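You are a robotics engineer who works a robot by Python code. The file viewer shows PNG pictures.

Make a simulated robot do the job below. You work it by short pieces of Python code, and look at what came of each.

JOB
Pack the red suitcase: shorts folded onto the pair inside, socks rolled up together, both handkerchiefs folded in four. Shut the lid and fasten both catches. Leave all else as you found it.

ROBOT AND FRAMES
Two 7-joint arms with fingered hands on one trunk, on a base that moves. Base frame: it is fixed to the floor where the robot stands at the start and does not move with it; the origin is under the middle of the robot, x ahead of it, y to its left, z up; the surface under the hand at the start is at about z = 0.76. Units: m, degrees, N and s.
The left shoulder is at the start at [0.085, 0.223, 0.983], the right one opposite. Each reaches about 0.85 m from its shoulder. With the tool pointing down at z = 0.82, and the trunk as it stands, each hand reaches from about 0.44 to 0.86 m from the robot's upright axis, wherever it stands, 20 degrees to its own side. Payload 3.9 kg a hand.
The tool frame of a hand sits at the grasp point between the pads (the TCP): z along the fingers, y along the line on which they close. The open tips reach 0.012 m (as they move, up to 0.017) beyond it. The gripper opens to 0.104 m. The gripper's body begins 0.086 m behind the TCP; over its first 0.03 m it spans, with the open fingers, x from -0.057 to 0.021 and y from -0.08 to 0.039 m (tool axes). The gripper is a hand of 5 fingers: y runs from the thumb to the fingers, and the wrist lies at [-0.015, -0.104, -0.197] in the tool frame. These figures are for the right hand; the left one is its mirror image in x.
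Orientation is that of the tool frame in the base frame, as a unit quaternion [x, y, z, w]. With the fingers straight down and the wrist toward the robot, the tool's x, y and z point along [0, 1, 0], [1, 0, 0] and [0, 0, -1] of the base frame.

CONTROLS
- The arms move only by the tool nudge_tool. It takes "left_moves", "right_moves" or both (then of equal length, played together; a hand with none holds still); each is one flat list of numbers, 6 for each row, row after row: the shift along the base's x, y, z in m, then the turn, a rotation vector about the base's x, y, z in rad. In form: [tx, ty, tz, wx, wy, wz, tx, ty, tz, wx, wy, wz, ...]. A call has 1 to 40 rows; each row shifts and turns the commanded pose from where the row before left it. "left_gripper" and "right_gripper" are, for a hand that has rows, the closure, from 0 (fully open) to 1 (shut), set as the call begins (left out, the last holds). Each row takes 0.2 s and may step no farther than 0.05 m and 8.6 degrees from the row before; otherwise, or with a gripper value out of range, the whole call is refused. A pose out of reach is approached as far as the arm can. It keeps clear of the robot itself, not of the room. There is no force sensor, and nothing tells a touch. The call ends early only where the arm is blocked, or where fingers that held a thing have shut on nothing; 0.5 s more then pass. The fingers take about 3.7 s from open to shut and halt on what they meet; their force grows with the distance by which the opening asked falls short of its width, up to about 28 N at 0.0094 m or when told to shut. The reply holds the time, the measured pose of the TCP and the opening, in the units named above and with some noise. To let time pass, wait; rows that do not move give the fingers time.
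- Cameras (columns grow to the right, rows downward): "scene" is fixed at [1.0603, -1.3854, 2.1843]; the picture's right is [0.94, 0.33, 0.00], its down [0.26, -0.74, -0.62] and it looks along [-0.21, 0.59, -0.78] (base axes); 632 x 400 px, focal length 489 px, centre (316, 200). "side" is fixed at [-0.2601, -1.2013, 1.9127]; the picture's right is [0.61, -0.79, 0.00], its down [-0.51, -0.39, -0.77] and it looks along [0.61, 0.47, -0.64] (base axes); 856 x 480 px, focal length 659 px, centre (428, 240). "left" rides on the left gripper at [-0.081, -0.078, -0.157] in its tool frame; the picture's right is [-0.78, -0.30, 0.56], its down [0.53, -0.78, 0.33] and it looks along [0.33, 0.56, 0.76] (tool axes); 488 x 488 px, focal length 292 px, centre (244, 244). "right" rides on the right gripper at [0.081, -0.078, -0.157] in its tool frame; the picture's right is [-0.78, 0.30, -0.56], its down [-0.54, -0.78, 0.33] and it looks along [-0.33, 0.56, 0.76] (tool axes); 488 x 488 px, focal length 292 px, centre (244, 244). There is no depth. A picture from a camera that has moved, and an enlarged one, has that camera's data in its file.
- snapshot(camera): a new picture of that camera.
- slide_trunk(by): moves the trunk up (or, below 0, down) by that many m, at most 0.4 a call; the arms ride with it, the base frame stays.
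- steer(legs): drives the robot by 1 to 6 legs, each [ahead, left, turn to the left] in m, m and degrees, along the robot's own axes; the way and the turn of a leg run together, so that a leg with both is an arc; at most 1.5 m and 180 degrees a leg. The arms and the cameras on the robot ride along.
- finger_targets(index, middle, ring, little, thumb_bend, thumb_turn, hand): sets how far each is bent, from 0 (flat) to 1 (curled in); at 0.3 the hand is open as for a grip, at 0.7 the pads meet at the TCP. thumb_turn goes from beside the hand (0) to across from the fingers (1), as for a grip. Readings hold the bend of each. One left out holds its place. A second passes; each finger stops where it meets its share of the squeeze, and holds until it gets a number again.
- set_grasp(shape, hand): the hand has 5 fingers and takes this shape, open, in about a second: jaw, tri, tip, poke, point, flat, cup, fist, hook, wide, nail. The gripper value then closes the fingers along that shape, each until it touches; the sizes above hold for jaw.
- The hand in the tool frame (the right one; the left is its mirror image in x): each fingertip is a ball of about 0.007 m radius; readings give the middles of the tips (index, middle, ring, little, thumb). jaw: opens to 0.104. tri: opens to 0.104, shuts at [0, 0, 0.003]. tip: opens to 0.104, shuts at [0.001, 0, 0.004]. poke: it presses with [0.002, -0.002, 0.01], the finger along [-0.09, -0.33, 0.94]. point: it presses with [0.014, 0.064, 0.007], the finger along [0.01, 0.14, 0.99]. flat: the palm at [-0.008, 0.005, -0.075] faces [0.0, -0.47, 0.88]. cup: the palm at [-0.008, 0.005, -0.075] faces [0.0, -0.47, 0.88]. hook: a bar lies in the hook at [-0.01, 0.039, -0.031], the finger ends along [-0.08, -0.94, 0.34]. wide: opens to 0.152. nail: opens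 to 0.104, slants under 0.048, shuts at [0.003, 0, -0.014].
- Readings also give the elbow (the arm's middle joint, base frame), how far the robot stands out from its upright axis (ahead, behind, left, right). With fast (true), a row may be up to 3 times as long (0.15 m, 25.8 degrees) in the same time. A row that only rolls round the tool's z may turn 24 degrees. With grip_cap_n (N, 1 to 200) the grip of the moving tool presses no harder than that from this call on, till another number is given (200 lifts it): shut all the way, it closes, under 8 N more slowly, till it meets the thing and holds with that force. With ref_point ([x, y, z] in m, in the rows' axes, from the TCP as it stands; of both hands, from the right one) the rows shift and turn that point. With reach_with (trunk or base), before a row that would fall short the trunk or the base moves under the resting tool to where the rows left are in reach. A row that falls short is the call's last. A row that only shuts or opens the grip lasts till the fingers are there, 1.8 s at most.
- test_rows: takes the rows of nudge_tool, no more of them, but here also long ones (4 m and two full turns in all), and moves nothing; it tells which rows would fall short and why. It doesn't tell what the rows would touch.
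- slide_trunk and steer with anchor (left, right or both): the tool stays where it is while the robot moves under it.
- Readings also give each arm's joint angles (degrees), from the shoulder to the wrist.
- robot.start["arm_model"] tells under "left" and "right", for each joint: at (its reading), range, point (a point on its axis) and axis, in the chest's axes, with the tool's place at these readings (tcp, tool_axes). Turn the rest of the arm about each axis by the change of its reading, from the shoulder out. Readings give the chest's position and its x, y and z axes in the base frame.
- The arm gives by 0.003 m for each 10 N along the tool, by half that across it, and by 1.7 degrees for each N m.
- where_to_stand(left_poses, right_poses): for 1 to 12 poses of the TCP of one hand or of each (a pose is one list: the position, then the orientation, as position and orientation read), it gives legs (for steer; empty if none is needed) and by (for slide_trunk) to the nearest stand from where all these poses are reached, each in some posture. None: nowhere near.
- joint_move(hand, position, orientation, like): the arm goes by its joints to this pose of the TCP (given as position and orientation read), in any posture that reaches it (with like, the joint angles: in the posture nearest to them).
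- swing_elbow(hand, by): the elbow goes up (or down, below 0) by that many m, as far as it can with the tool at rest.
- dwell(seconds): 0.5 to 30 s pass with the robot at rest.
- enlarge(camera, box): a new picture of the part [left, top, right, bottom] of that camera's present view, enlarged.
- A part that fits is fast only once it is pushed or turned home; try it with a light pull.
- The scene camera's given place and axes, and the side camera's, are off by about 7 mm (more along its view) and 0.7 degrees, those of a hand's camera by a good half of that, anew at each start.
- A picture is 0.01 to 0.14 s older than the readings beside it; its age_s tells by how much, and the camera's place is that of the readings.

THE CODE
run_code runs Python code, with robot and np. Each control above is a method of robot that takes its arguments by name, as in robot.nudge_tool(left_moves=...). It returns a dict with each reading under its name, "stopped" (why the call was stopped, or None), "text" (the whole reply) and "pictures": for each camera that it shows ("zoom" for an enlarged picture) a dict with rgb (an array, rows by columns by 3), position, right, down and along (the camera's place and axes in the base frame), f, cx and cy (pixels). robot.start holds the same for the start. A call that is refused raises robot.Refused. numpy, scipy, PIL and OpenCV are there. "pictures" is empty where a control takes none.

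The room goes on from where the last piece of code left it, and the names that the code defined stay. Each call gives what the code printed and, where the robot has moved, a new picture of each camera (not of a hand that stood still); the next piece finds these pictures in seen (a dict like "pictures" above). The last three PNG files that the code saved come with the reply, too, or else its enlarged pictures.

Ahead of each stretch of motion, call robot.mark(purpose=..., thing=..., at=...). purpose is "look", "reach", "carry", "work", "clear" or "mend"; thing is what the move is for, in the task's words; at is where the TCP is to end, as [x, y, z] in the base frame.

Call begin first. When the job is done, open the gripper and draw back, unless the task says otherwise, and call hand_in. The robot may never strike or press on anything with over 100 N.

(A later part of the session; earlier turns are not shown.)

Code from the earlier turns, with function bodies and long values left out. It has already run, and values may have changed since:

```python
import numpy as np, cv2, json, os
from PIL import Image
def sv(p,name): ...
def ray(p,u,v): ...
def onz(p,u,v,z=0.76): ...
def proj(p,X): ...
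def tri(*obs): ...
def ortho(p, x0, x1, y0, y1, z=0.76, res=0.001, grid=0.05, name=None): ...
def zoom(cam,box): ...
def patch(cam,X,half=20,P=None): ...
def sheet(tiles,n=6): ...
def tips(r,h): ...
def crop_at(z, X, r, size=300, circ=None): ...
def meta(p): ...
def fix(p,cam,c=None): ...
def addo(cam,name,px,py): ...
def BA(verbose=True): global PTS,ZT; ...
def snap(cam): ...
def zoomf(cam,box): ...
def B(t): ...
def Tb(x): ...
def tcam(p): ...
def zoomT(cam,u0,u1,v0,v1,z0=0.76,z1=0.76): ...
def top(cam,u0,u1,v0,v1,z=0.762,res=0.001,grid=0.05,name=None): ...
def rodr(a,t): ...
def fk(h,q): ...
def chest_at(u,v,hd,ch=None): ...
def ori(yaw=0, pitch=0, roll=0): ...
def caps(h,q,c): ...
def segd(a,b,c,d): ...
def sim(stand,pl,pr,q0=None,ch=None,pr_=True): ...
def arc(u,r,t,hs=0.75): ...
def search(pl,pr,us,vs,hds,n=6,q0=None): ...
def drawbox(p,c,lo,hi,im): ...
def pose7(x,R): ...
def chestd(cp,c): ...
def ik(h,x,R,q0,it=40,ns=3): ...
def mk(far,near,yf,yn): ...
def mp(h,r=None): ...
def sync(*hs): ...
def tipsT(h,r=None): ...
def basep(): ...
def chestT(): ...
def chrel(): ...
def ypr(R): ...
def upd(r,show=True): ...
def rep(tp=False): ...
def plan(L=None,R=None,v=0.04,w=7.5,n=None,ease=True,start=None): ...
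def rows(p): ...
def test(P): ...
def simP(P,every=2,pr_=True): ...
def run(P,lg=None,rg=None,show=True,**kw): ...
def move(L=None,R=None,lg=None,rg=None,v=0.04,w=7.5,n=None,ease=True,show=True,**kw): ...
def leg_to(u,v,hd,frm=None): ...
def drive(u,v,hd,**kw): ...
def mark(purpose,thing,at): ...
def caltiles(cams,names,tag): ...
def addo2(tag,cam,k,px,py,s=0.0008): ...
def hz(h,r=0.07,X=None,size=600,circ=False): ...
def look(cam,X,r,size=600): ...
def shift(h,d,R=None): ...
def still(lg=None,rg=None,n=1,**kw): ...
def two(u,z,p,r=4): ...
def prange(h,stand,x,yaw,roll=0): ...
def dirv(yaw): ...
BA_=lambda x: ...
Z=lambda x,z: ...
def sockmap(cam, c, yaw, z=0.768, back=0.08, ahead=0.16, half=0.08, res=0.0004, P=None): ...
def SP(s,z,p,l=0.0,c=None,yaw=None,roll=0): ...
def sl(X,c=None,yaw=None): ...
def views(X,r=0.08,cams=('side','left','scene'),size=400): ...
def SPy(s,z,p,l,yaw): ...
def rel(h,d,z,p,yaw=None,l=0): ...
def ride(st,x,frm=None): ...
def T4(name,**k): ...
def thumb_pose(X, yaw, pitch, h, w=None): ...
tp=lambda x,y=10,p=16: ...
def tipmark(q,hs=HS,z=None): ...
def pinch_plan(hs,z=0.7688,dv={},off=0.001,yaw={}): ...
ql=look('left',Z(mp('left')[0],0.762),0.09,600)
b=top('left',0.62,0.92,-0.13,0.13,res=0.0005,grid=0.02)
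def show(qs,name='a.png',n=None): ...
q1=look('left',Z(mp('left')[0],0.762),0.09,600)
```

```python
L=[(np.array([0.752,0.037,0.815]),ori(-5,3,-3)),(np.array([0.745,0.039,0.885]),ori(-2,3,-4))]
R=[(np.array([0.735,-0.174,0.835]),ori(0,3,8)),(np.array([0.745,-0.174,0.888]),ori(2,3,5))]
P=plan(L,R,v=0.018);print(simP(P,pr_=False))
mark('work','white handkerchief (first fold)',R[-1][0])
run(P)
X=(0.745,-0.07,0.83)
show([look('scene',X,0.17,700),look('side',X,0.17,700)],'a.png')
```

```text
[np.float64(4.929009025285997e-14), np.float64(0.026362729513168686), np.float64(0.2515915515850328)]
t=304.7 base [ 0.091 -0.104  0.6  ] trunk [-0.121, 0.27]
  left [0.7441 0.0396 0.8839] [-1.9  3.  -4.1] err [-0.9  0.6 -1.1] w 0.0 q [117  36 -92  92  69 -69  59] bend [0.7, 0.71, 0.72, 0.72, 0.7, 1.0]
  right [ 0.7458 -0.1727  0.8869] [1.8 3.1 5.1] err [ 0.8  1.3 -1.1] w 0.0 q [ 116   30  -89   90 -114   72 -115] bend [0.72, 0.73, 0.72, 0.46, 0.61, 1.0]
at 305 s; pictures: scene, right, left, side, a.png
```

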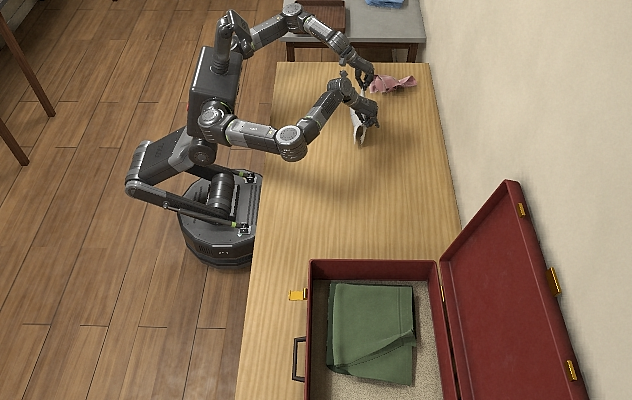

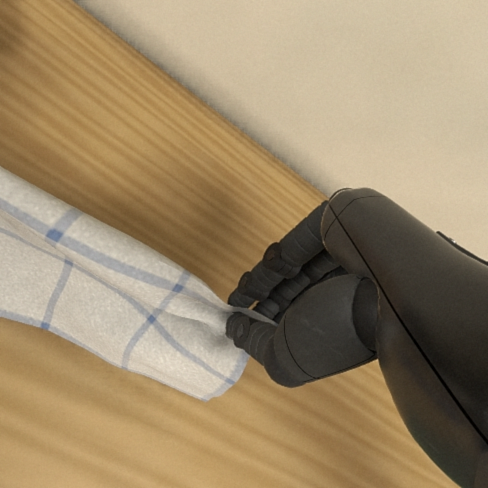

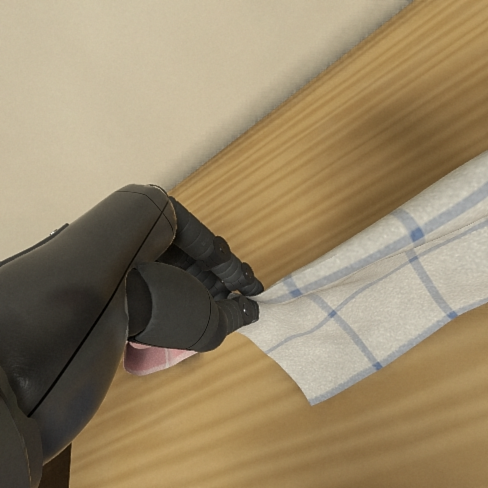

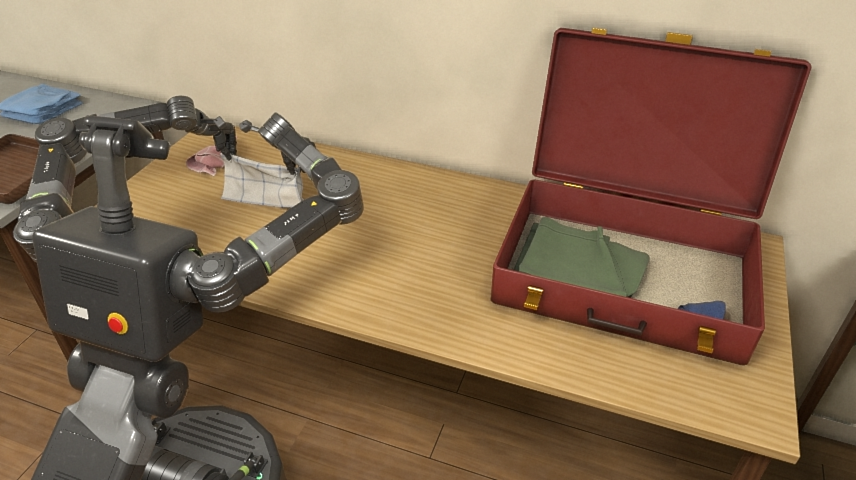

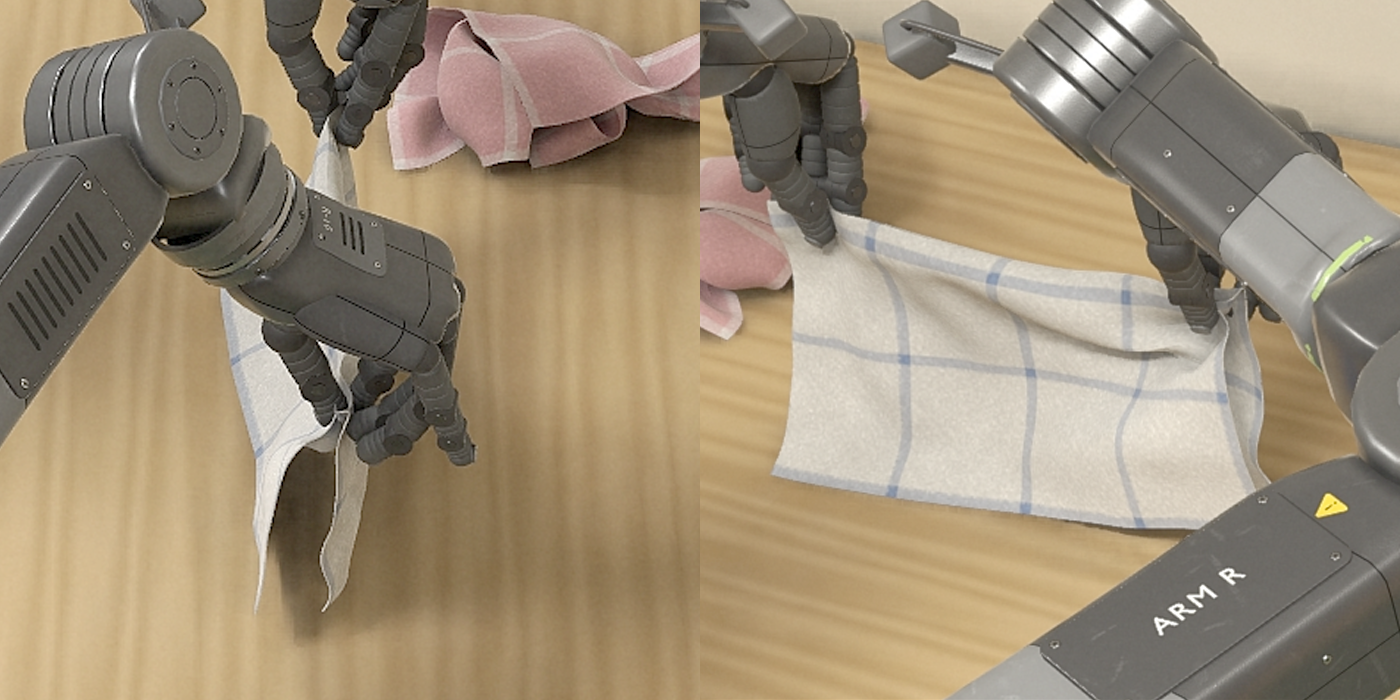

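```python
path=[(0.722,0.868,12),(0.685,0.838,22),(0.645,0.806,30),(0.612,0.786,34)]
L=[(np.array([u,0.040,z-0.002]),ori(-2,p,-3)) for u,z,p in path]
R=[(np.array([u+0.004,-0.174,z]),ori(2,p,4)) for u,z,p in path]
P=plan(L,R,v=0.016);print(len(P['left']),test(P)['text'][:300],simP(P,pr_=False))
```

```text
every row is in reach
left fingertips at the last pose, as now bent (base frame): [[0.576, 0.217, 0.781], [0.57, 0.236, 0.779], [0.564, 0.25, 0.781], [0.555, 0.263, 0.792], [0.566, 0.223, 0.776]]
right fingertips at the last pose, as now bent (base frame): [[0.637, 0.025, 0.782], [0.642, 0.008, 0.78], [0.65, -0.005, 0.783], [0.681, -0.012, 0.814], [0.628, 0.017, 0.775]]
13 every row is in reach
left fingertips at the last pose, as now bent (base frame): [[0.576, 0.217, 0.781], [0.57, 0.236, 0.779], [0.564, 0.25, 0.781], [0.555, 0.263, 0.792], [0.566, 0.223, 0.776]]
right fingertips at the last pose, as now bent (base frame): [[0.637, 0.025, 0.782], [0.642, 0.008, 0.78 [np.float64(0.007893316617844771), np.float64(0.019283145415383392), np.float64(0.13873808625741954)]
at 306 s; pictures: scene, side
```

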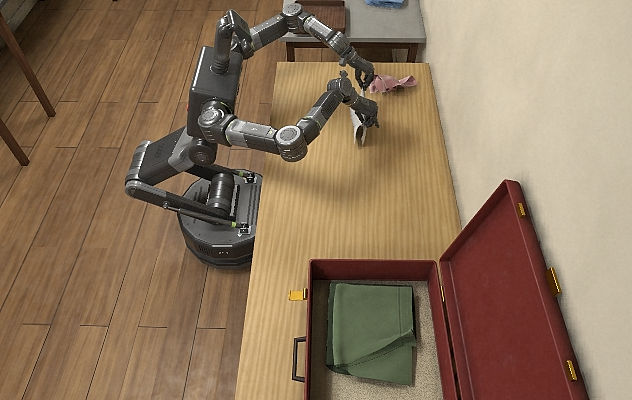

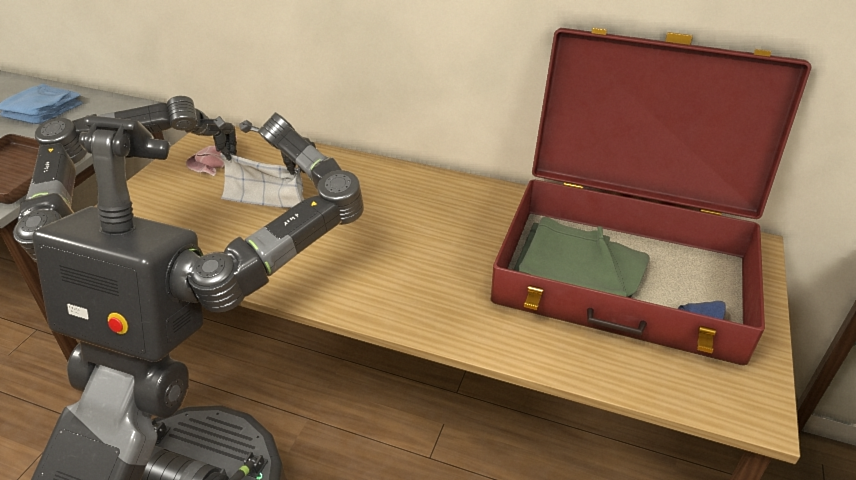

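```python
path=[(0.724,0.868,12),(0.690,0.840,20),(0.655,0.808,26),(0.626,0.785,29)]
L=[(np.array([u,0.040,z-0.002]),ori(-2,p,-3)) for u,z,p in path]
R=[(np.array([u+0.004,-0.174,z]),ori(2,p,4)) for u,z,p in path]
P=plan(L,R,v=0.016);print(len(P['left']),simP(P,pr_=False))
k=7
run({h:p[:k+1] for h,p in P.items()})
X=(0.70,-0.09,0.80)
show([look('scene',X,0.17,700),look('side',X,0.17,700)],'a.png')
```

```text
12 [np.float64(0.0002721722172662084), np.float64(0.023749279882091894), np.float64(0.1564229516372208)]
t=307.7 base [ 0.092 -0.104  0.6  ] trunk [-0.121, 0.27]
  left [0.6676 0.0403 0.8168] [-2.  23.8 -3.3] err [-0.7  0.3 -1.1] w 0.0 q [107  48 -99 125  25 -70  91] bend [0.7, 0.71, 0.72, 0.72, 0.7, 1.0]
  right [ 0.6731 -0.1726  0.8189] [ 1.8 24.1  4.2] err [ 0.8  1.4 -1. ] w 0.0 q [ 106   39  -98  122 -155   77  -86] bend [0.72, 0.73, 0.72, 0.46, 0.62, 1.0]
at 308 s; pictures: scene, right, left, side, a.png
```

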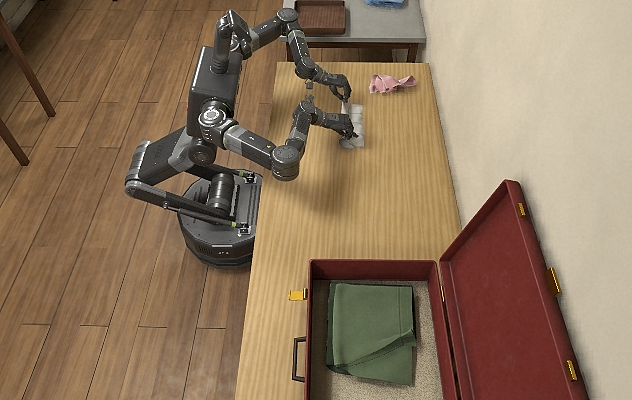

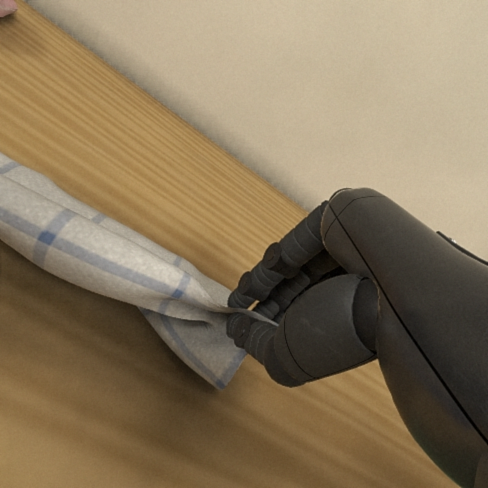

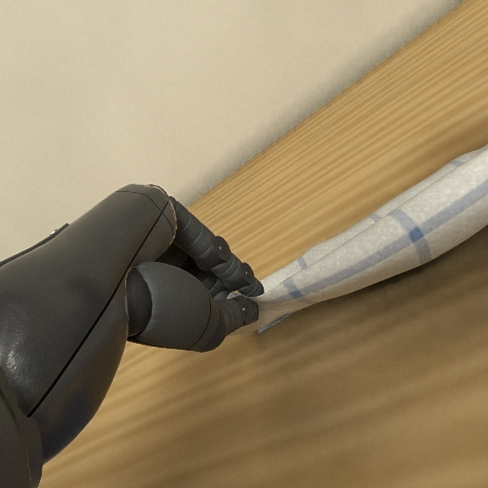

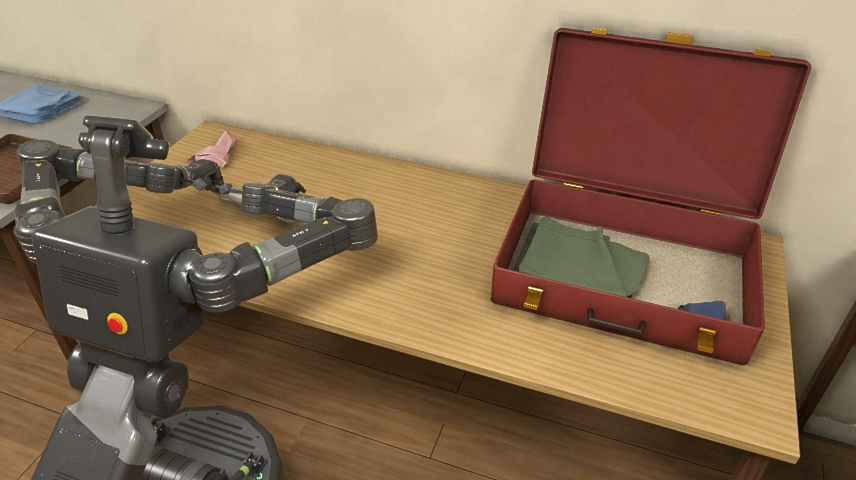

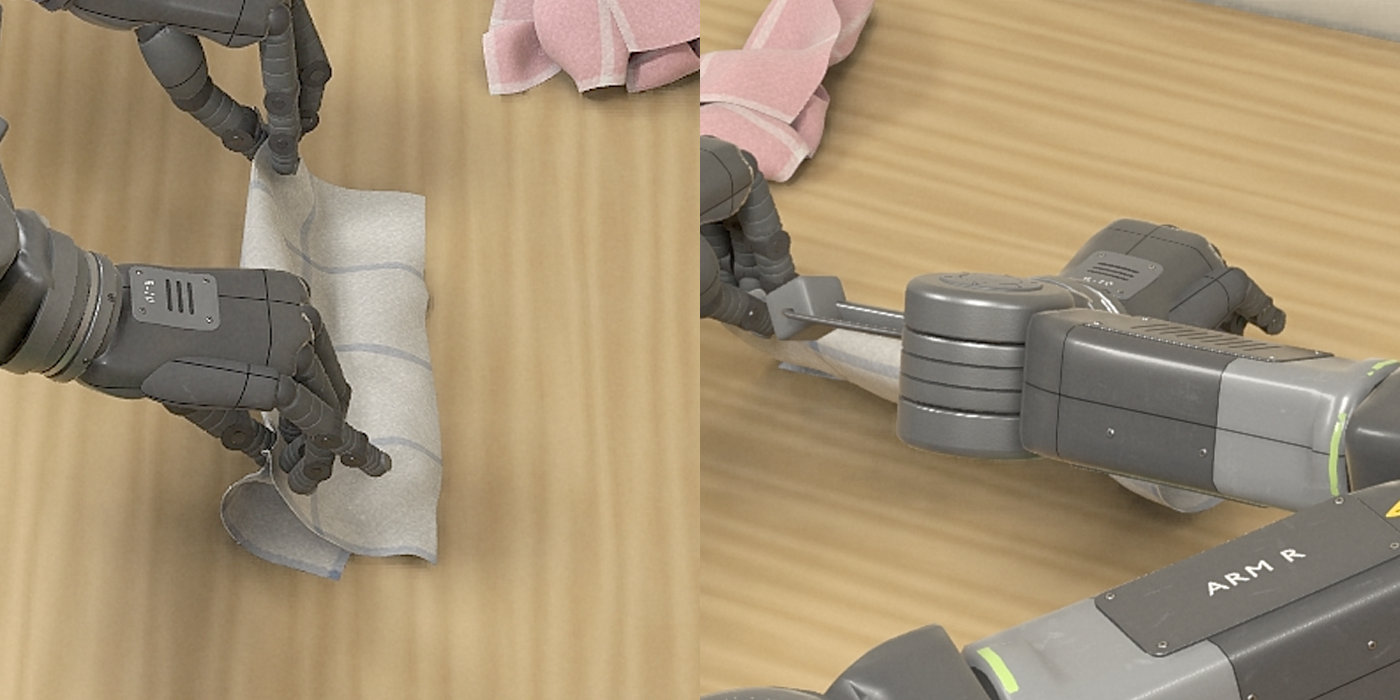

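```python
X=(0.70,0.04,0.775)
Q=[look('left',X,0.07,600),look('side',X,0.08,600),look('right',(0.69,-0.16,0.78),0.08,600)]
show(Q,'a.png')
print(onz(tcam(snap('left')),260,333,0.762))
```

```text
[0.6861 0.0621 0.762 ]
at 308 s; pictures: a.png
```

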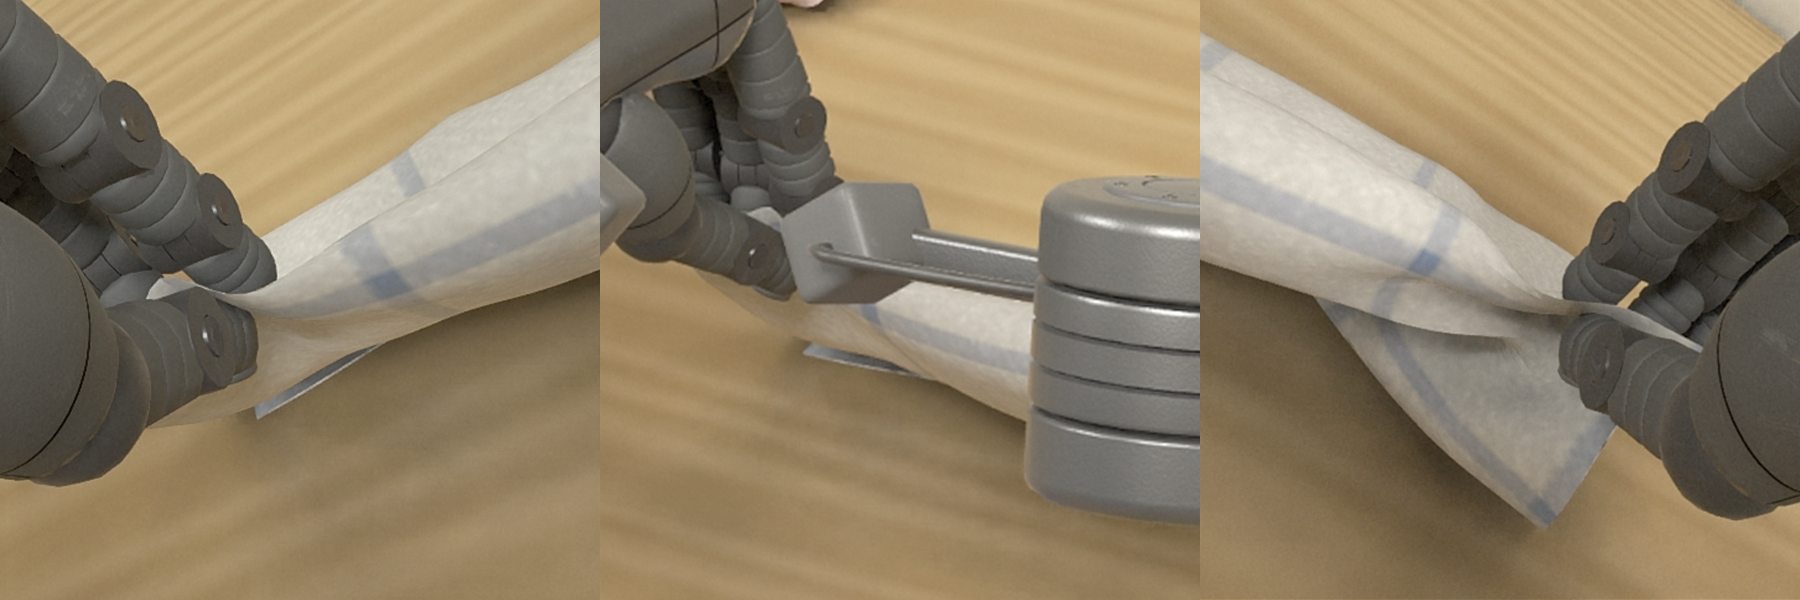

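```python
path=[(0.64,0.842,22),(0.605,0.825,20),(0.578,0.80,19),(0.562,0.783,18)]
L=[(np.array([u,0.040,z-0.002]),ori(-3,p,-3)) for u,z,p in path]
R=[(np.array([u+0.004,-0.174,z-(0.01 if i<2 else 0)]),ori(3,p,4)) for i,(u,z,p) in enumerate(path)]
P=plan(L,R,v=0.016);print(len(P['left']),test(P)['text'][:100],simP(P,pr_=False))
print([np.round(p[0],3) for p in P['left']])
```

```text
every row is in reach
left fingertips at the last pose, as now bent (base frame): [[0.528, 0.201, 0.777], [0.521, 0.22, 0.775], [0.517, 0.235, 0.777], [0.511, 0.248, 0.79], [0.517, 0.208, 0.775]]
right fingertips at the last pose, as now bent (base frame): [[0.588, 0.01, 0.78], [0.594, -0.007, 0.778], [0.602, -0.02, 0.78], [0.64, -0.024, 0.802], [0.578, 0.001, 0.776]]
11 every row is in reach
left fingertips at the last pose, as now bent (base frame): [[0.528, 0.201, 0. [np.float64(0.0006997808420885483), np.float64(0.02522981466996926), np.float64(0.12261548907040629)]
[array([0.668, 0.04 , 0.818]), array([0.663, 0.04 , 0.826]), array([0.651, 0.04 , 0.837]), array([0.639, 0.04 , 0.84 ]), array([0.625, 0.04 , 0.836]), array([0.611, 0.04 , 0.827]), array([0.599, 0.04 , 0.819]), array([0.588, 0.04 , 0.808]), array([0.577, 0.04 , 0.797]), array([0.567, 0.04 , 0.787]), array([0.562, 0.04 , 0.781])]
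at 308 s; pictures: scene, side
```

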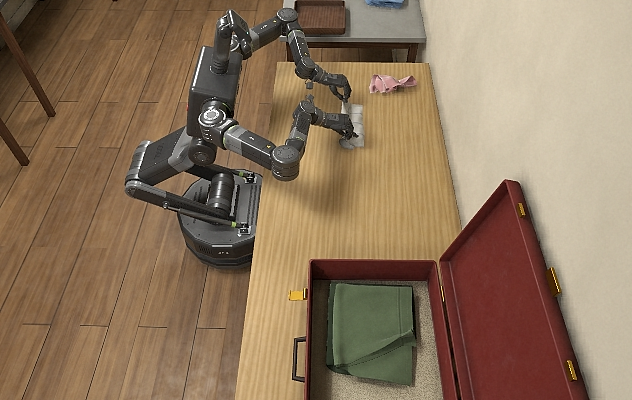

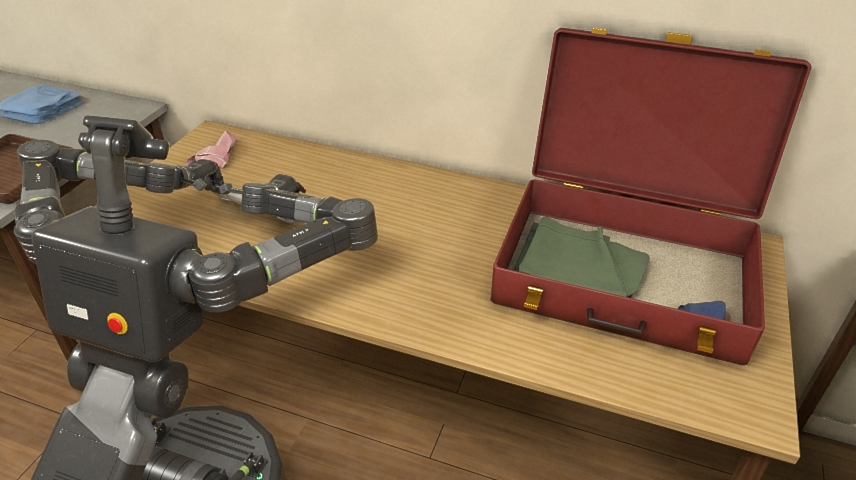

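```python
k=6
run({h:p[:k+1] for h,p in P.items()})
Q=[look('left',(0.66,0.04,0.775),0.07,600),look('scene',(0.65,-0.07,0.79),0.17,600),look('right',(0.65,-0.16,0.78),0.08,600)]
show(Q,'a.png')
```

```text
t=309.4 base [ 0.092 -0.104  0.6  ] trunk [-0.121, 0.27]
  left [0.5984 0.0402 0.8175] [-2.8 19.8 -3.4] err [-0.6  0.2 -1. ] w 0.0 q [109  51 -99 137  30 -78  93] bend [0.7, 0.71, 0.72, 0.72, 0.7, 1.0]
  right [ 0.6033 -0.1729  0.8111] [ 3.  20.1  4.2] err [ 0.3  1.1 -0.9] w 0.0 q [ 107   40  -98  134 -152   85  -81] bend [0.72, 0.73, 0.72, 0.46, 0.62, 1.0]
at 309 s; pictures: scene, right, left, side, a.png
```

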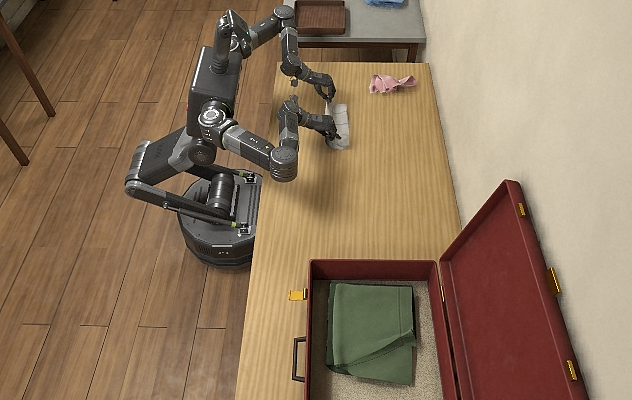

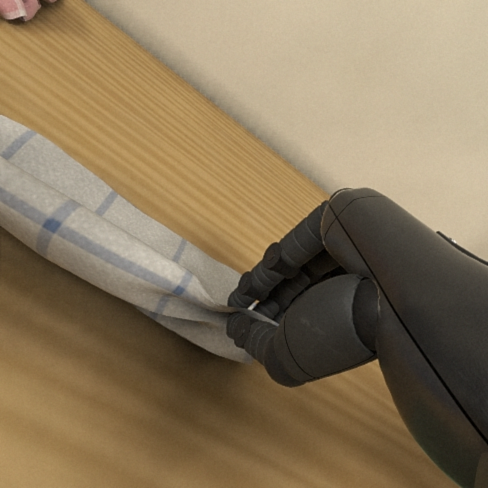

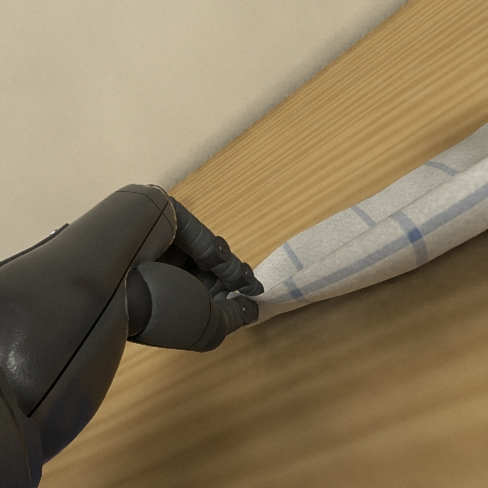

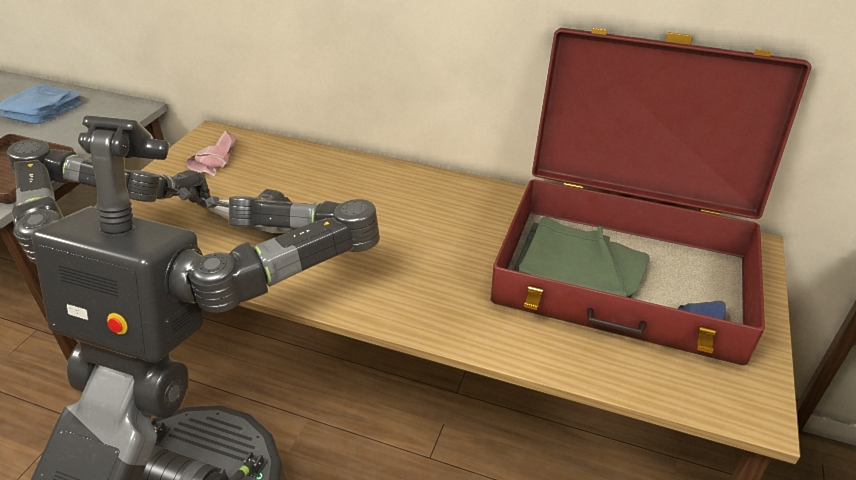

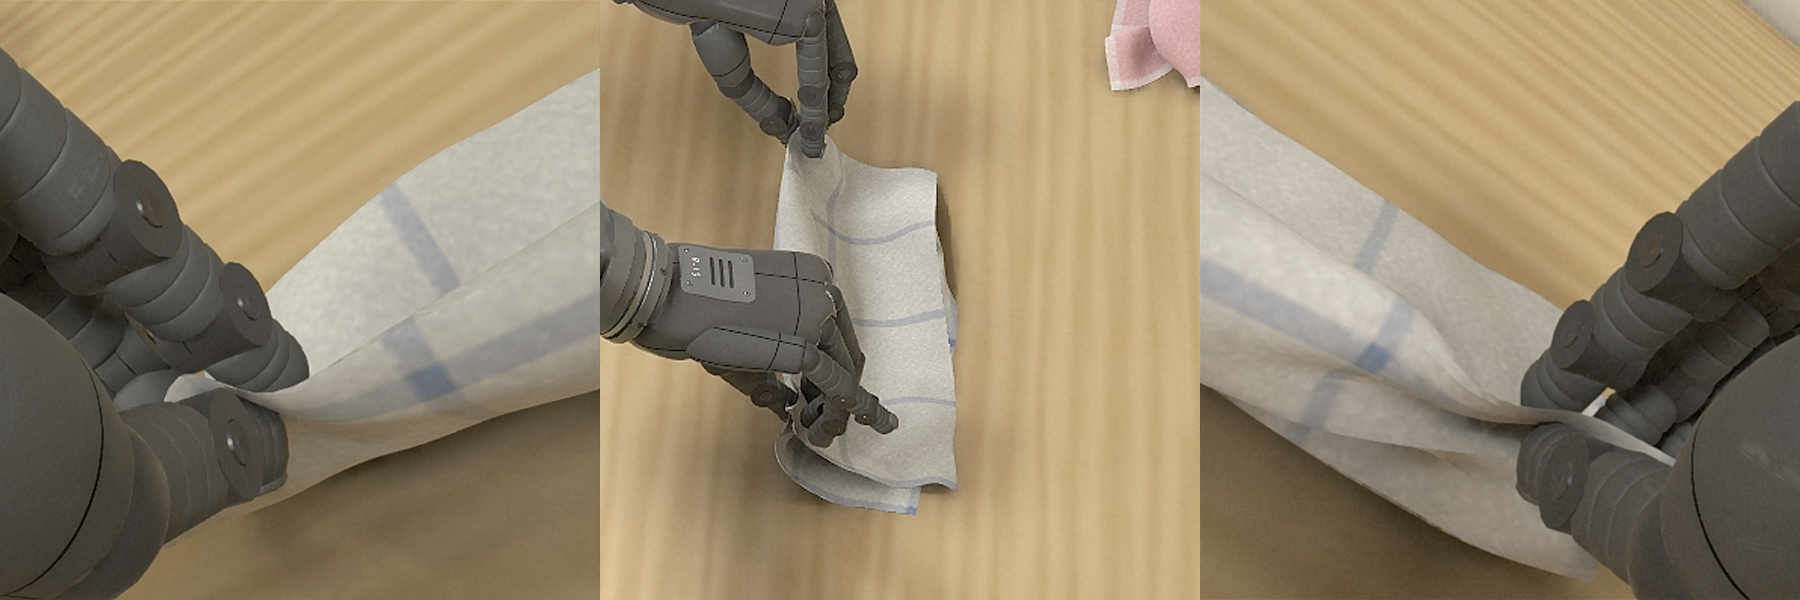

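```python
Q=[look('scene',(0.67,0.0,0.775),0.08,700),look('side',(0.64,0.04,0.775),0.09,700)]
show(Q,'a.png')
show([top('scene',0.5,0.8,-0.25,0.12,res=0.0005,grid=0.02)],'b.png')
```

```text
at 309 s; pictures: a.png, b.png
```

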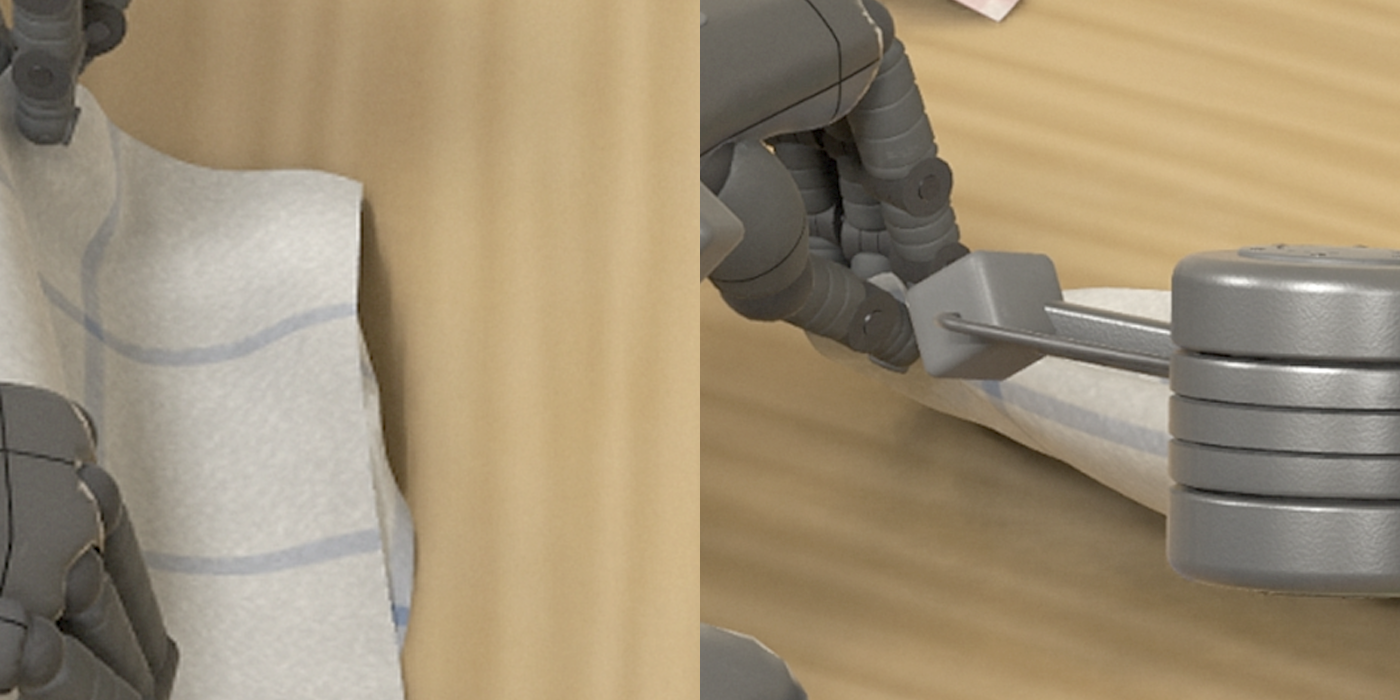

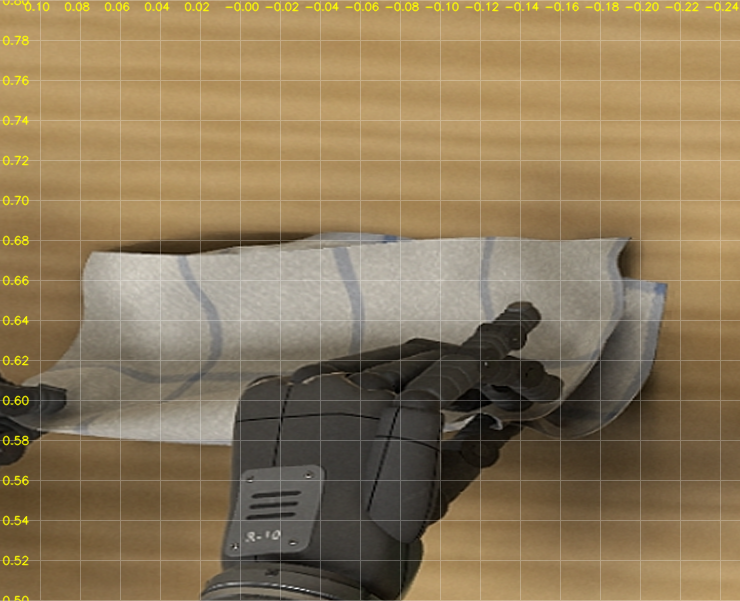

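```python
L=[(np.array([0.612,0.034,0.875]),ori(-3,24,-3))]
R=[(np.array([0.612,-0.173,0.822]),ori(3,22,6))]
P=plan(L,R,v=0.016);print(len(P['left']),test(P)['text'][:30],simP(P,pr_=False))
mark('mend','white handkerchief corner',L[-1][0])
run(P)
Q=[look('left',(0.65,0.03,0.79),0.08,600),look('scene',(0.65,-0.07,0.79),0.17,600),look('side',(0.65,0.02,0.79),0.12,600)]
show(Q,'a.png')
```

```text
every row is in reach
left fingertips at the last pose, as now bent (base frame): [[0.578, 0.21, 0.871], [0.571, 0.229, 0.869], [0.566, 0.244, 0.871], [0.56, 0.257, 0.883], [0.567, 0.217, 0.868]]
right fingertips at the last pose, as now bent (base frame): [[0.632, 0.025, 0.819], [0.638, 0.008, 0.817], [0.646, -0.005, 0.818], [0.683, -0.01, 0.842], [0.622, 0.016, 0.814]]
6 every row is in reach
left fin [np.float64(1.2706289944186673e-06), np.float64(0.029726008821350635), np.float64(0.13884493757077723)]
t=310.9 base [ 0.092 -0.104  0.6  ] trunk [-0.121, 0.27]
  left [0.6112 0.0341 0.8743] [-3.1 23.8 -2.9] err [-0.8  0.1 -0.7] w 0.0 q [115  50 -95 137  36 -79  90] bend [0.71, 0.71, 0.72, 0.72, 0.7, 1.0]
  right [ 0.6126 -0.1718  0.8206] [ 2.9 22.2  6. ] err [ 0.6  1.2 -1.4] w 0.0 q [ 107   41  -98  134 -153   83  -81] bend [0.72, 0.73, 0.72, 0.46, 0.62, 1.0]
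at 311 s; pictures: scene, right, left, side, a.png
```

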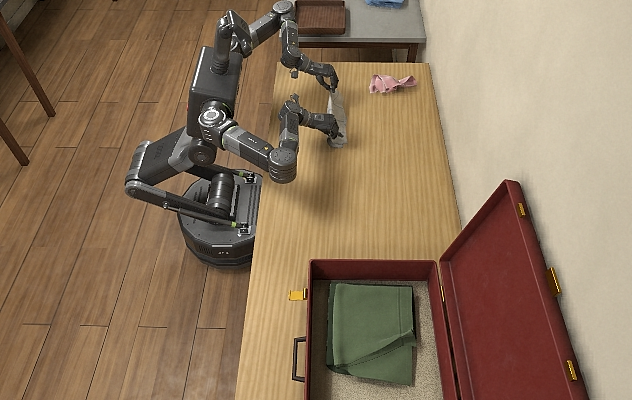

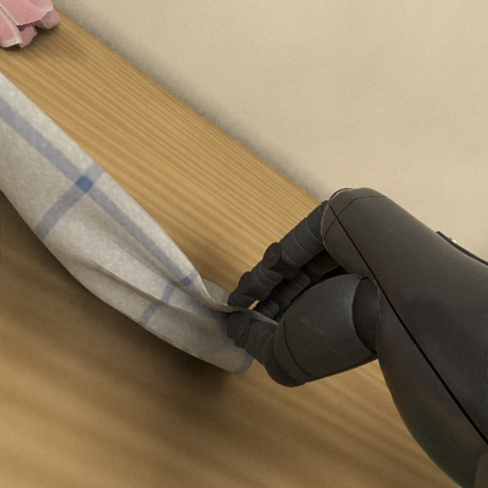

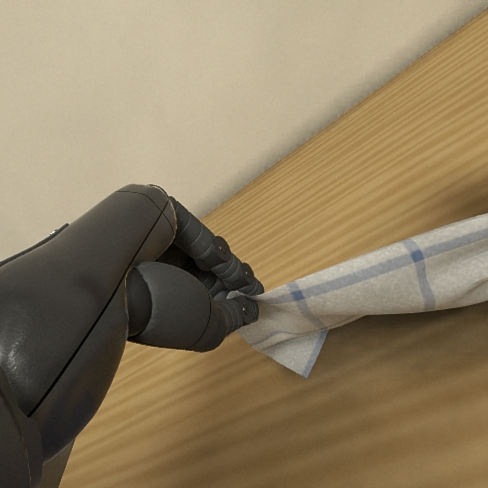

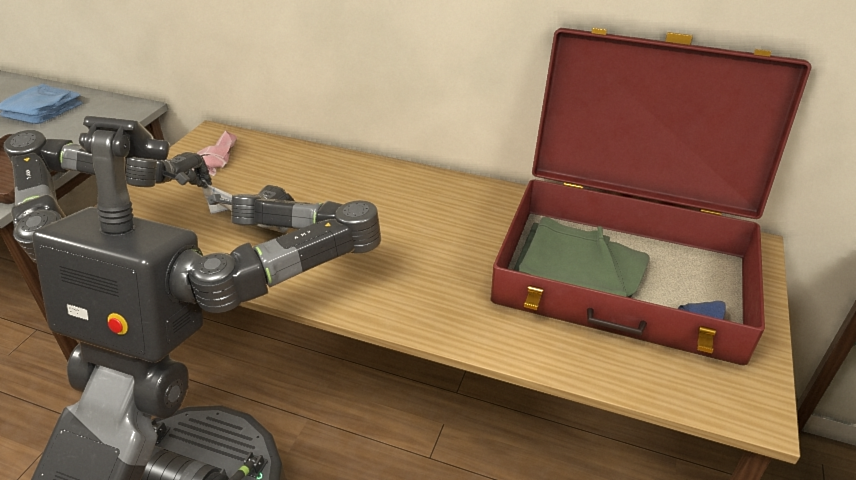

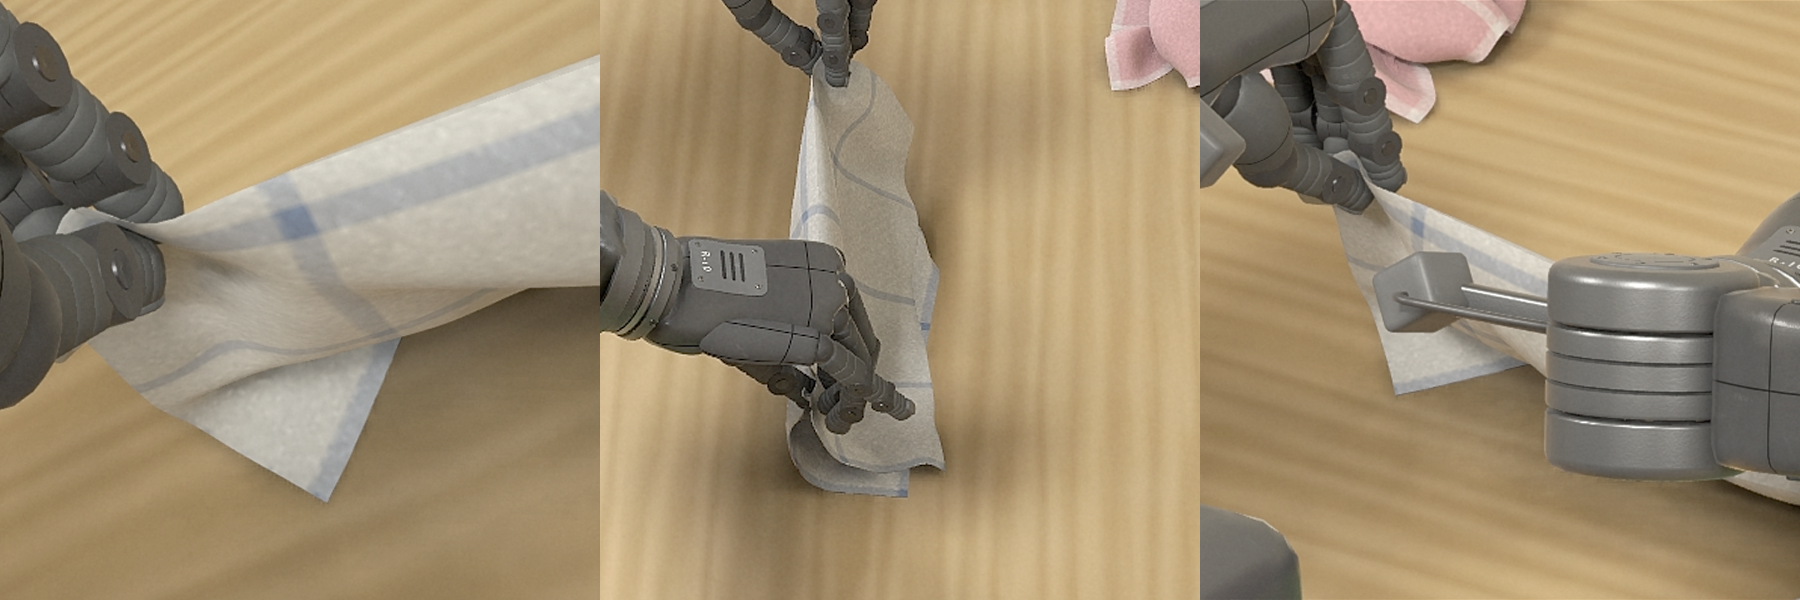

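```python
print(tri((Q[0],330,502),(Q[2],195,394)))
print(onz(Q[1],338,268,0.762),onz(Q[1],307,497,0.762))
Q2=[look('side',(0.63,0.04,0.80),0.07,700),look('left',(0.63,0.0,0.79),0.11,700)]
show(Q2,'a.png')
```

```text
(array([0.6117, 0.0488, 0.7632]), [0.0008156042324347118, 0.0008156042324346148])
[ 0.6735 -0.0105  0.762 ] [ 0.6536 -0.1995  0.762 ]
at 311 s; pictures: a.png
```

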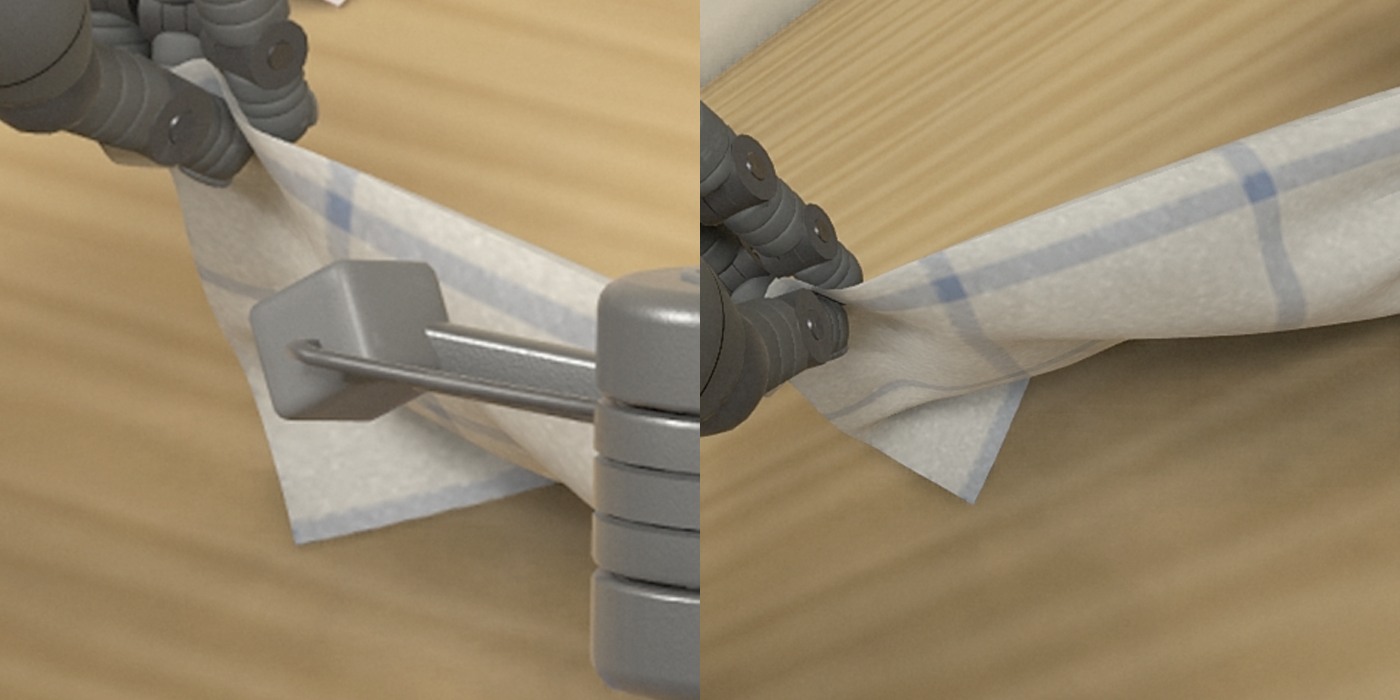

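```python
L=[(np.array([0.606,0.029,0.896]),ori(-3,26,-3))]
R=[(np.array([0.606,-0.173,0.826]),ori(3,22,8))]
P=plan(L,R,v=0.012);print(len(P['left']),test(P)['text'][:30],simP(P,pr_=False))
run(P)
Q=[look('left',(0.63,0.03,0.80),0.08,600),look('scene',(0.65,-0.07,0.79),0.17,600),look('side',(0.63,0.02,0.80),0.12,600)]
show(Q,'a.png')
```

```text
every row is in reach
left fingertips at the last pose, as now bent (base frame): [[0.573, 0.204, 0.892], [0.567, 0.223, 0.891], [0.562, 0.237, 0.892], [0.555, 0.251, 0.904], [0.563, 0.21, 0.889]]
right fingertips at the last pose, as now bent (base frame): [[0.626, 0.023, 0.823], [0.632, 0.006, 0.82], [0.641, -0.007, 0.822], [0.678, -0.011, 0.844], [0.616, 0.014, 0.818]]
3 every row is in reach
left fin [np.float64(1.4358727285342095e-06), np.float64(0.039811934175515665), np.float64(0.12451157403292462)]
t=311.8 base [ 0.092 -0.104  0.6  ] trunk [-0.121, 0.27]
  left [0.6049 0.0288 0.8948] [-3.  26.1 -3.3] err [-1.1 -0.2 -1.2] w 0.0 q [117  50 -93 138  36 -82  91] bend [0.71, 0.71, 0.72, 0.72, 0.7, 1.0]
  right [ 0.6071 -0.1718  0.8248] [ 3.  22.1  8. ] err [ 1.1  1.2 -1.2] w 0.0 q [ 107   43  -97  135 -153   81  -81] bend [0.72, 0.73, 0.72, 0.46, 0.62, 1.0]
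at 312 s; pictures: scene, right, left, side, a.png
```

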